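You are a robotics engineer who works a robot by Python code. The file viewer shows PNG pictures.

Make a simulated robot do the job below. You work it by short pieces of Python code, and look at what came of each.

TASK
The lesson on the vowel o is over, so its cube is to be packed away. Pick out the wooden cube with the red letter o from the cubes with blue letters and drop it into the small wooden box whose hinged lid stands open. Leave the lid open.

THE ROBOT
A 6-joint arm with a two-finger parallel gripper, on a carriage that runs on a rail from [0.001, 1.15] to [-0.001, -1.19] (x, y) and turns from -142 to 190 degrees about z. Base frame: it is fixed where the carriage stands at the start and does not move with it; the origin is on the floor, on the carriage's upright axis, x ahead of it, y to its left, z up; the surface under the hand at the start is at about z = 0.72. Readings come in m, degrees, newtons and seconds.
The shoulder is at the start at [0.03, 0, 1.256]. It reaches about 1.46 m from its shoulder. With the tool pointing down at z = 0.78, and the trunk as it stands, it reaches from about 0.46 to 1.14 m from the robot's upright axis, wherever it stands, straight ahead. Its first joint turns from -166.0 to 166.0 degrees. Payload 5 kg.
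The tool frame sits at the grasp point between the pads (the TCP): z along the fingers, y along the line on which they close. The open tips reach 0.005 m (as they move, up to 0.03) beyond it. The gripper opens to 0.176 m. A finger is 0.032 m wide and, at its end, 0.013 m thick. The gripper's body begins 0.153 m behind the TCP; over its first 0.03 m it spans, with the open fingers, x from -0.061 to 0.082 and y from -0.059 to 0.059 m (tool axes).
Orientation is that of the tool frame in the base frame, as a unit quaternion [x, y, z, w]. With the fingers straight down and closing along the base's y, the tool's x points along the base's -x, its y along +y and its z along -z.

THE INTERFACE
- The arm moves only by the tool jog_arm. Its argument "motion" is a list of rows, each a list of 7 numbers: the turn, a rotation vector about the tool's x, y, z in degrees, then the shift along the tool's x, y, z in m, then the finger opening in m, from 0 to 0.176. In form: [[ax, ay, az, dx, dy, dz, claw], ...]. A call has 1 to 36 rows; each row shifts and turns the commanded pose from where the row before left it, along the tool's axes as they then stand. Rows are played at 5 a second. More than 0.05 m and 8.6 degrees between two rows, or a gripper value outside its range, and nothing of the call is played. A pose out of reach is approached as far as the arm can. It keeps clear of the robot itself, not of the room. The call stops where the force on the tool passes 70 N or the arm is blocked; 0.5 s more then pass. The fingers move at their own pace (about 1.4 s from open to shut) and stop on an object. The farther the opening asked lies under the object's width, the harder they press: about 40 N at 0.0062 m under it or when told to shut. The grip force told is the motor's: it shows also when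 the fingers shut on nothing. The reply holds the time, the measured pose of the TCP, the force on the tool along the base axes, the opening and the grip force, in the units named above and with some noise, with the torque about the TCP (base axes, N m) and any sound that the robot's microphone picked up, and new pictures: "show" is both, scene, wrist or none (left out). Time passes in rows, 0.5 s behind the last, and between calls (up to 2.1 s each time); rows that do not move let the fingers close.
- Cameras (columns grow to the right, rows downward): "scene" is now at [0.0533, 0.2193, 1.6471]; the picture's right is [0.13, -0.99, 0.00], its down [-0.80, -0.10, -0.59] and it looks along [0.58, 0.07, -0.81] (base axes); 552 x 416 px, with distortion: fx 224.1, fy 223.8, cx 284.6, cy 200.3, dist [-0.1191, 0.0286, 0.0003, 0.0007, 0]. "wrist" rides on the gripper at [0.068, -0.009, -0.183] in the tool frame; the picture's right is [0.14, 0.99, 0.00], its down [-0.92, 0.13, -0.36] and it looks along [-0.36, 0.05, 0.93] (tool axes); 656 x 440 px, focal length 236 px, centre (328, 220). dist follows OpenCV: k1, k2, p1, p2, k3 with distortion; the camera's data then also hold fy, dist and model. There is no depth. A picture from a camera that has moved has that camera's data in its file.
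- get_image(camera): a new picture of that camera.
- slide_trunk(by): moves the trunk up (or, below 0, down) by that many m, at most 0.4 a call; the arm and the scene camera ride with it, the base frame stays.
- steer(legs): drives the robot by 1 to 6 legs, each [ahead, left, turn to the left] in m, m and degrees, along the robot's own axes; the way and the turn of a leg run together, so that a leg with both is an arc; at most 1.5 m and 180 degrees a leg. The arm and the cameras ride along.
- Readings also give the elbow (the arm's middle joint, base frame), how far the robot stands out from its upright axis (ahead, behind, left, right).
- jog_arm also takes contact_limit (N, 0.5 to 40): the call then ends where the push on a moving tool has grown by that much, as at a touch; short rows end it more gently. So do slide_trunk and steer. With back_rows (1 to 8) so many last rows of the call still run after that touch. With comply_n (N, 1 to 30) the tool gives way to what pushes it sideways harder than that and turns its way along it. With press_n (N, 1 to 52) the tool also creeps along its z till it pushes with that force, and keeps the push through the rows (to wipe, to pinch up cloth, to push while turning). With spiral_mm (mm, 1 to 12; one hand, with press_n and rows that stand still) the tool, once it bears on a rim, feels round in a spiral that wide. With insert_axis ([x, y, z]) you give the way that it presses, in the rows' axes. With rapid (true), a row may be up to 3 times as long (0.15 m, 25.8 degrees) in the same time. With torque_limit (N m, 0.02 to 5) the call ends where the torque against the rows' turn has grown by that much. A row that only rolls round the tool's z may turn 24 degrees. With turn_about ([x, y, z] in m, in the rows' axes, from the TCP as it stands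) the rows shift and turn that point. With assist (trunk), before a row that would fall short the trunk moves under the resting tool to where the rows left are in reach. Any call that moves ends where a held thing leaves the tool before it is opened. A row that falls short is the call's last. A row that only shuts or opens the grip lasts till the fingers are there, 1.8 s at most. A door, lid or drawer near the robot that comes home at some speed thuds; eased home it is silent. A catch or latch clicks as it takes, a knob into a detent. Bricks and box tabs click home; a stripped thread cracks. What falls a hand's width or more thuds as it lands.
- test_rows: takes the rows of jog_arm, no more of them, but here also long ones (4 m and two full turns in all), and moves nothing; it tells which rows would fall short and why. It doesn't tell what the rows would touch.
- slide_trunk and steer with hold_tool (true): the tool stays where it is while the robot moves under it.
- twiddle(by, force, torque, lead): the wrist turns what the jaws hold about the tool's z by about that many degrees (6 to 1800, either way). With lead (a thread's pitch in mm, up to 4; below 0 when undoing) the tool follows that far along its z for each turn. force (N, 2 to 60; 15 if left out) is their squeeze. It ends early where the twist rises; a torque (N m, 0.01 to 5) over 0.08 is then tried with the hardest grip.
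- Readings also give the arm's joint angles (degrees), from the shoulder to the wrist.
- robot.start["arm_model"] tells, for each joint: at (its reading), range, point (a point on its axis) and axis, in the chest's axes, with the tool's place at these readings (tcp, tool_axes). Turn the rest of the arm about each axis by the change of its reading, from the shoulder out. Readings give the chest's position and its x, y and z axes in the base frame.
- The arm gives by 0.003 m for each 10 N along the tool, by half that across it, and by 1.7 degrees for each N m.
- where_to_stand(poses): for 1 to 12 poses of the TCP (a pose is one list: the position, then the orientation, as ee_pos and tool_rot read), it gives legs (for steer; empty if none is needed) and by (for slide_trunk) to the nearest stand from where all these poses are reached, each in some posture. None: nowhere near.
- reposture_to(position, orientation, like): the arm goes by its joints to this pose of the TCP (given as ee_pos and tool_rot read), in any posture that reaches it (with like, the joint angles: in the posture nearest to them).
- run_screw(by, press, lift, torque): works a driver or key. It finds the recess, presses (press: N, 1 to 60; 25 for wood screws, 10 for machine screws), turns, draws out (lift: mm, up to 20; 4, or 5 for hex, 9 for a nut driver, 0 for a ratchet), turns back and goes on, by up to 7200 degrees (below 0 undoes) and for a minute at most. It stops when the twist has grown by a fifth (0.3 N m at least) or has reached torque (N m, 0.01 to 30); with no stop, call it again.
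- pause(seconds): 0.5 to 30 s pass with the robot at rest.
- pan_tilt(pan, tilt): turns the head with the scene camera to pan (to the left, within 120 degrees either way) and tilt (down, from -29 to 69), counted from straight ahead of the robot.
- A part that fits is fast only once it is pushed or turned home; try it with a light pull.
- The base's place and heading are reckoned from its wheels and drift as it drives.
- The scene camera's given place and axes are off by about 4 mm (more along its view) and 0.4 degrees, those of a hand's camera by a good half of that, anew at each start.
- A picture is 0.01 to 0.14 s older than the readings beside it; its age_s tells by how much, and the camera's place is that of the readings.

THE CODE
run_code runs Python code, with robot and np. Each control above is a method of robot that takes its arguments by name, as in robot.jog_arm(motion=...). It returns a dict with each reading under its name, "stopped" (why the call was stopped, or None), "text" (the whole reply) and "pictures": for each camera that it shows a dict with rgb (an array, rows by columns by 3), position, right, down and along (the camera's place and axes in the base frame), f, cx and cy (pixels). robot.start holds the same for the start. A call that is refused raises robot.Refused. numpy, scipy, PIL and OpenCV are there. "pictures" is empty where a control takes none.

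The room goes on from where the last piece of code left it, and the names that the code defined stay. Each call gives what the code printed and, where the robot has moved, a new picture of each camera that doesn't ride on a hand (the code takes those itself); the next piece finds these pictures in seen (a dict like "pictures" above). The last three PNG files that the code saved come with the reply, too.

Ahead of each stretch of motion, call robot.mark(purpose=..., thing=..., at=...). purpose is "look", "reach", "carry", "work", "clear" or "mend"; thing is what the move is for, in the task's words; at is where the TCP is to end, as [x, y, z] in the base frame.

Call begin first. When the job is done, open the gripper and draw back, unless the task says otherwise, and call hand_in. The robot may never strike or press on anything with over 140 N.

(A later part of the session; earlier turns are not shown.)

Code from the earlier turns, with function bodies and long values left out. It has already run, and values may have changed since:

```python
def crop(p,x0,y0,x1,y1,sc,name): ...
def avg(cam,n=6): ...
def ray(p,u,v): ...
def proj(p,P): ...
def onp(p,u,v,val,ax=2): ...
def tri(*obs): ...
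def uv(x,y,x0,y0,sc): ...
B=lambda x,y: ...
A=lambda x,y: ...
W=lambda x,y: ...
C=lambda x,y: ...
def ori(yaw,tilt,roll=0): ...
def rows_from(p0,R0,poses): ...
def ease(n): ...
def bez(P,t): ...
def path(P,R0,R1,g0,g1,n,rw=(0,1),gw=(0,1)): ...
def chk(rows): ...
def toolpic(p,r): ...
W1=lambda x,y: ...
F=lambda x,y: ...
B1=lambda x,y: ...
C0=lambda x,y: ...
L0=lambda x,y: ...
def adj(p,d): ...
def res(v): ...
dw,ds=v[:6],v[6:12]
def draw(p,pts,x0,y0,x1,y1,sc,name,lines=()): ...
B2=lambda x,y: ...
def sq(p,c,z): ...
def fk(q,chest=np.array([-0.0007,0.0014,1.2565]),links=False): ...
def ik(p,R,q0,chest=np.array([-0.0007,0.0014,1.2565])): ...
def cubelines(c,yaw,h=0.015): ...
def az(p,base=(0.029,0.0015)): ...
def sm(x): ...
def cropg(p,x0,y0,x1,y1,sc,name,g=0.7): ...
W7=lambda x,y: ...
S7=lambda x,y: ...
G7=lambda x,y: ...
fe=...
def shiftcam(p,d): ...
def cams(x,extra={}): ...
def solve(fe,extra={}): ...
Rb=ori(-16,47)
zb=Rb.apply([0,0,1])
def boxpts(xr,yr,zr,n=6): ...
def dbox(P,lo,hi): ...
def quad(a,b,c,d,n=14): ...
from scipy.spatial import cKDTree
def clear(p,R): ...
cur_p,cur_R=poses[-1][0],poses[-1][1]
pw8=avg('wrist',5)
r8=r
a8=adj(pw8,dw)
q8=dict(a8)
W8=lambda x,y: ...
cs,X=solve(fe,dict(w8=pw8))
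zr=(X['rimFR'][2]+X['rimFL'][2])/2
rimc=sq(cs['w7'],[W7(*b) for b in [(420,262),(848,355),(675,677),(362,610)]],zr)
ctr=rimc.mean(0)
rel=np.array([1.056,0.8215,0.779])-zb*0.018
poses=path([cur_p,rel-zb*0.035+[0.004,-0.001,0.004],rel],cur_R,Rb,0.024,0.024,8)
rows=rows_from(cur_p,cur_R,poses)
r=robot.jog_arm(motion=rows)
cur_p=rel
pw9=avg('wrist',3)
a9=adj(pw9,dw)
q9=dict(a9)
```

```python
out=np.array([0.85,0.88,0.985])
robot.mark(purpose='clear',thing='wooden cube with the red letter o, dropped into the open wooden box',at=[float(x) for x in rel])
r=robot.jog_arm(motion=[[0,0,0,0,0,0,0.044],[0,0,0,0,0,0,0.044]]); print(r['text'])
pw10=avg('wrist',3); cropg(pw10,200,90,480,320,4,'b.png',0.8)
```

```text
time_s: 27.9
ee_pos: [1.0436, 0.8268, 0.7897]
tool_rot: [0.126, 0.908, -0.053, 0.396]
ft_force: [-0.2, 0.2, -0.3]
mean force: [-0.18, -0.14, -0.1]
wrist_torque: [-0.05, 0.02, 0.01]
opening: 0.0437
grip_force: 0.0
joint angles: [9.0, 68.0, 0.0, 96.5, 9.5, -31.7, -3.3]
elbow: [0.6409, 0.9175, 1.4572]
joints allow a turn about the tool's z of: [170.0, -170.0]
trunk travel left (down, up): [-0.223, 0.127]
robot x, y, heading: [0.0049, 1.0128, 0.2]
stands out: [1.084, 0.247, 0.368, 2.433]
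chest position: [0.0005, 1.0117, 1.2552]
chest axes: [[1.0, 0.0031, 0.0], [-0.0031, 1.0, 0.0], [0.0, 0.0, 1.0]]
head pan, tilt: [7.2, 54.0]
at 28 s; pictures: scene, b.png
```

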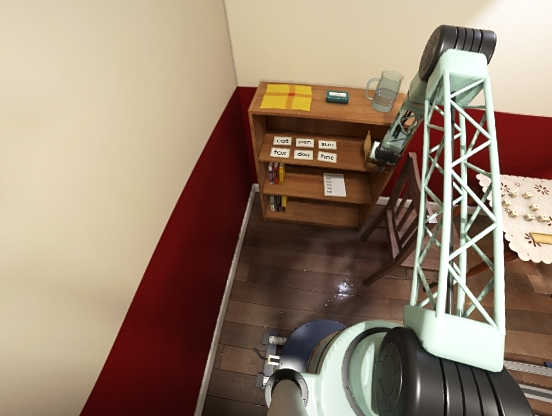

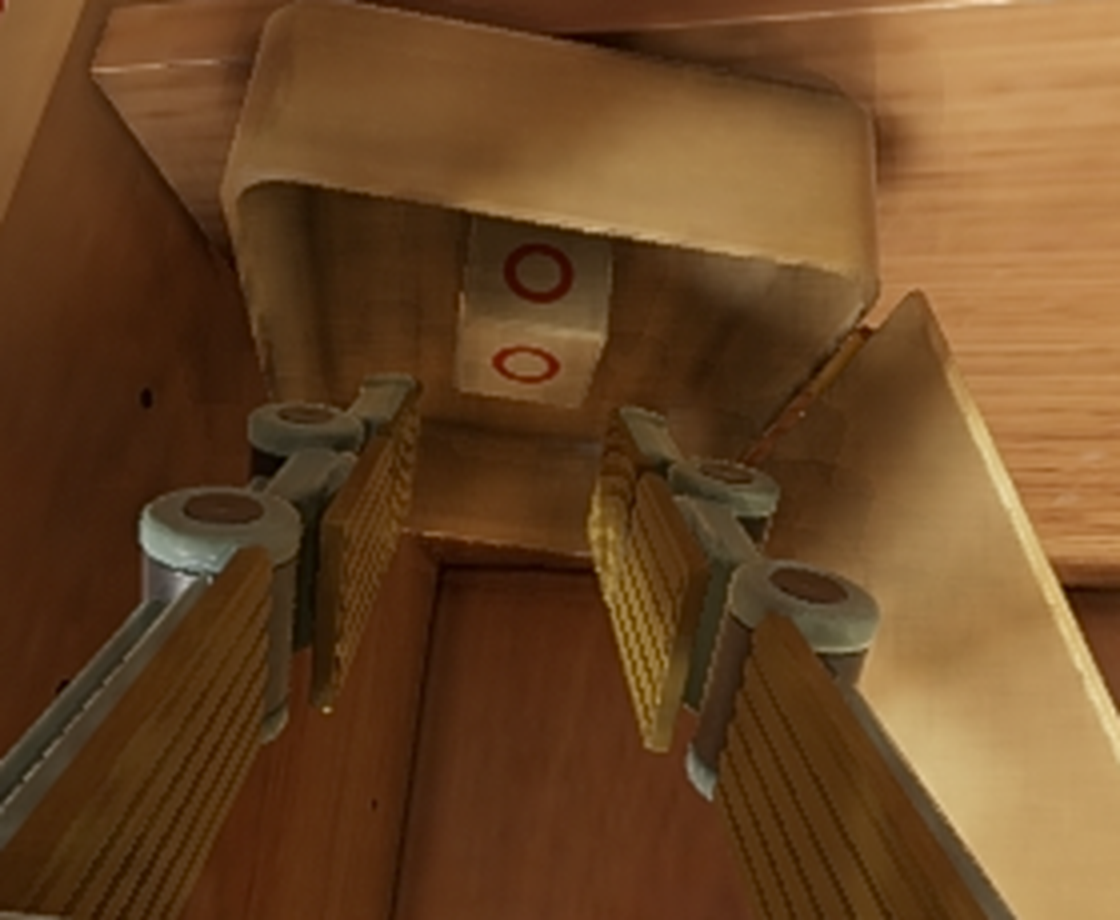

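```python
out=rel-zb*0.28+np.array([0,0,0.005])
poses=path([cur_p,rel-zb*0.12+[0,0,0.008],out],cur_R,Rb,0.044,0.11,12,gw=(0.55,1))
rows=rows_from(cur_p,cur_R,poses); chk(rows)
cl=[clear(p,R) for p,R,g in poses]; print({k:round(min(c[k] for c in cl),3) for k in cl[0]},cl[-1],out)
robot.mark(purpose='clear',thing='open wooden box',at=[float(x) for x in out])
r=robot.jog_arm(motion=rows); print(r['text'])
pw11=avg('wrist',3); cropg(pw11,200,70,480,300,4,'a.png',0.8)
ps11=avg('scene',3); crop(ps11,240,60,552,280,4,'b.png')
```

```text
12 rows; max turn 0.0 max shift 0.0315
{'top': np.float64(0.05), 'side': np.float64(0.029), 'chair': np.float64(0.059), 'shelf': np.float64(0.035), 'lid': np.float64(0.019), 'rim': np.float64(0.015)} {'top': np.float64(0.10478947554442204), 'side': np.float64(0.1433595395982116), 'chair': np.float64(0.1194815204475627), 'shelf': np.float64(0.25140976319684744), 'lid': np.float64(0.1646798490753297), 'rim': np.float64(0.2196100392709867)} [0.8465 0.8816 0.9872]
time_s: 31.0
ee_pos: [0.8457, 0.8819, 0.9878]
tool_rot: [0.125, 0.907, -0.055, 0.398]
ft_force: [-0.7, -1.1, 0.1]
wrist_torque: [0.0, -0.02, 0.03]
opening: 0.1106
grip_force: 0.1
joint angles: [6.5, 45.7, 0.0, 129.1, 10.3, -42.1, -1.3]
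elbow: [0.5235, 0.9572, 1.6782]
joints allow a turn about the tool's z of: [170.0, -170.0]
trunk travel left (down, up): [-0.223, 0.127]
robot x, y, heading: [0.0048, 1.0128, 0.2]
stands out: [0.892, 0.247, 0.368, 2.433]
chest position: [0.0002, 1.0117, 1.2552]
chest axes: [[1.0, 0.0031, 0.0002], [-0.0031, 1.0, 0.0], [-0.0002, 0.0, 1.0]]
head pan, tilt: [7.2, 54.0]
at 31 s; pictures: scene, a.png, b.png
```

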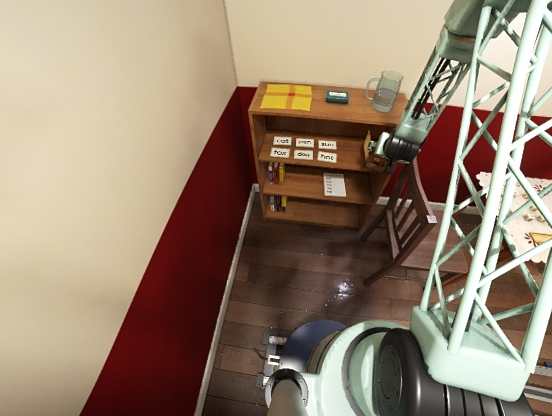

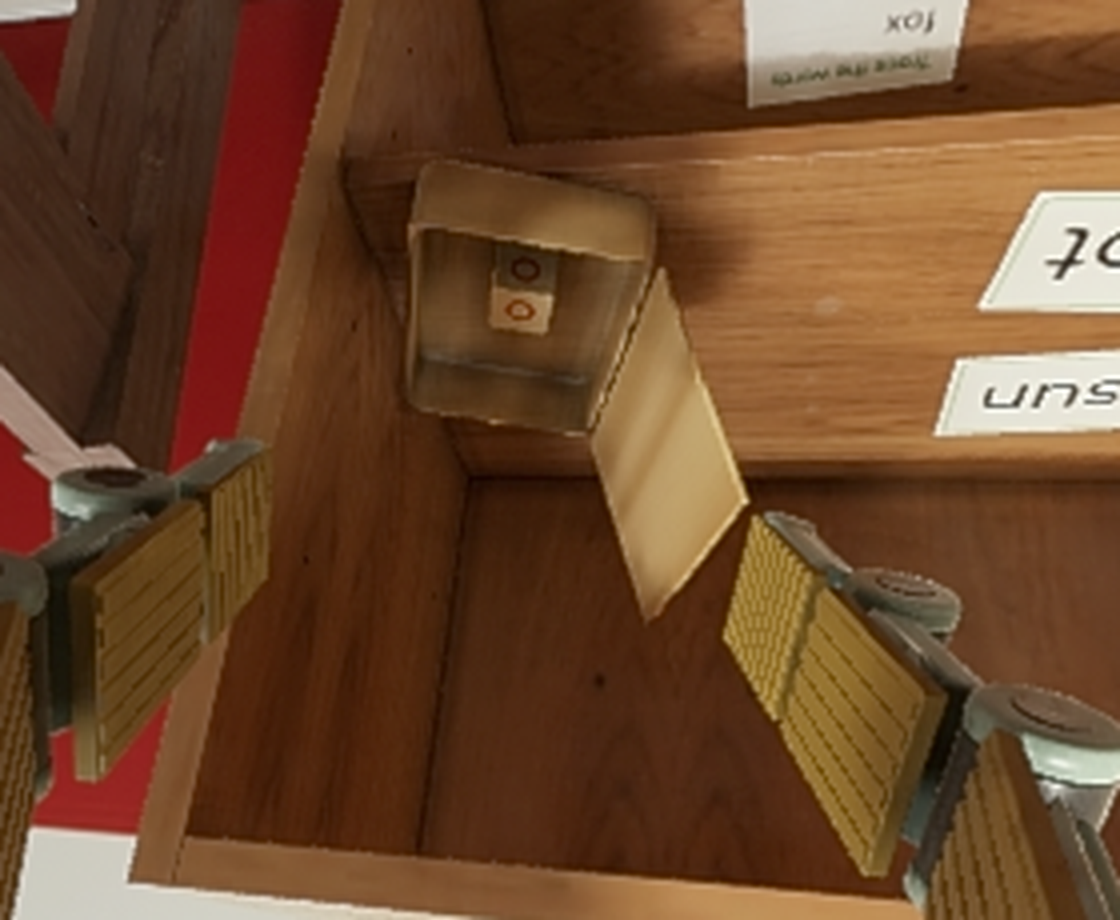

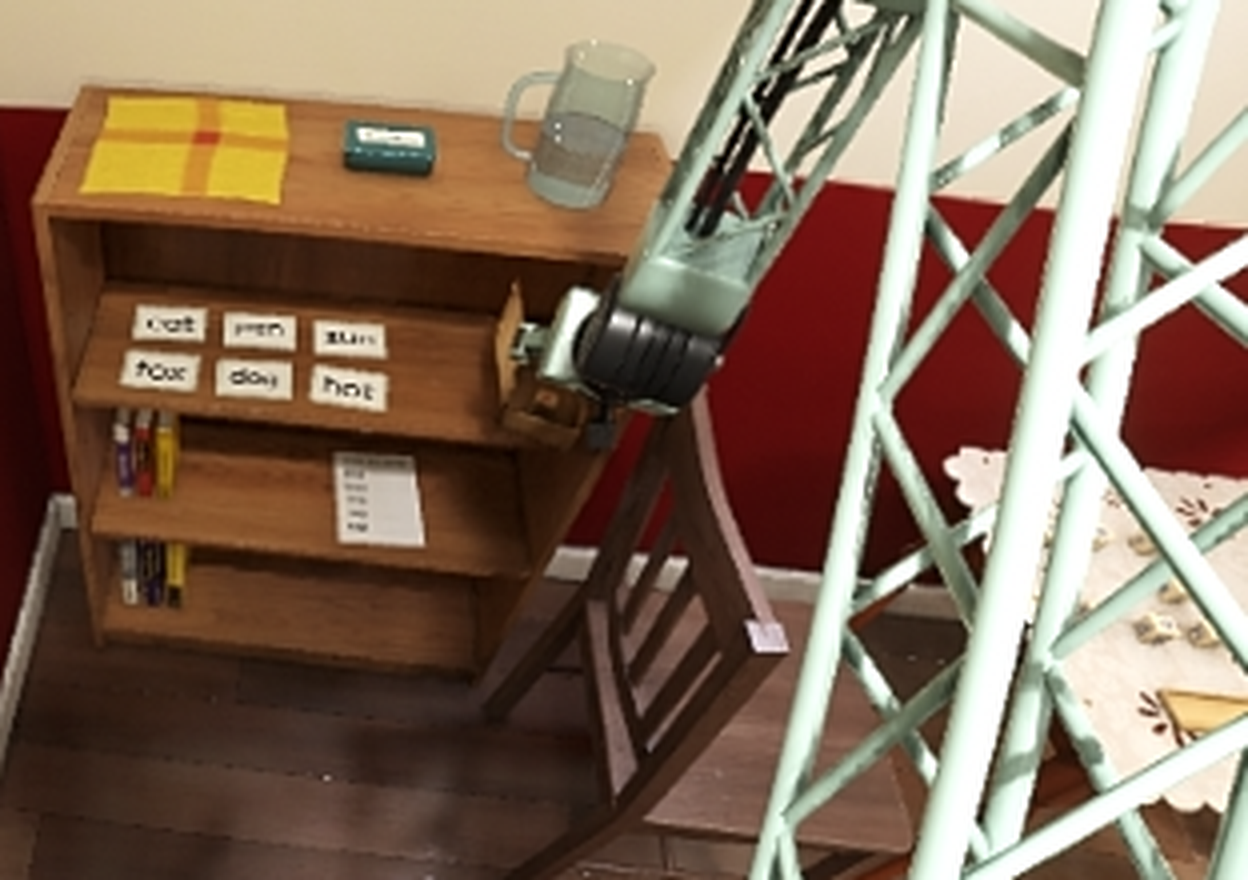

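Request:
hand_in()

```text
Handed in.
```

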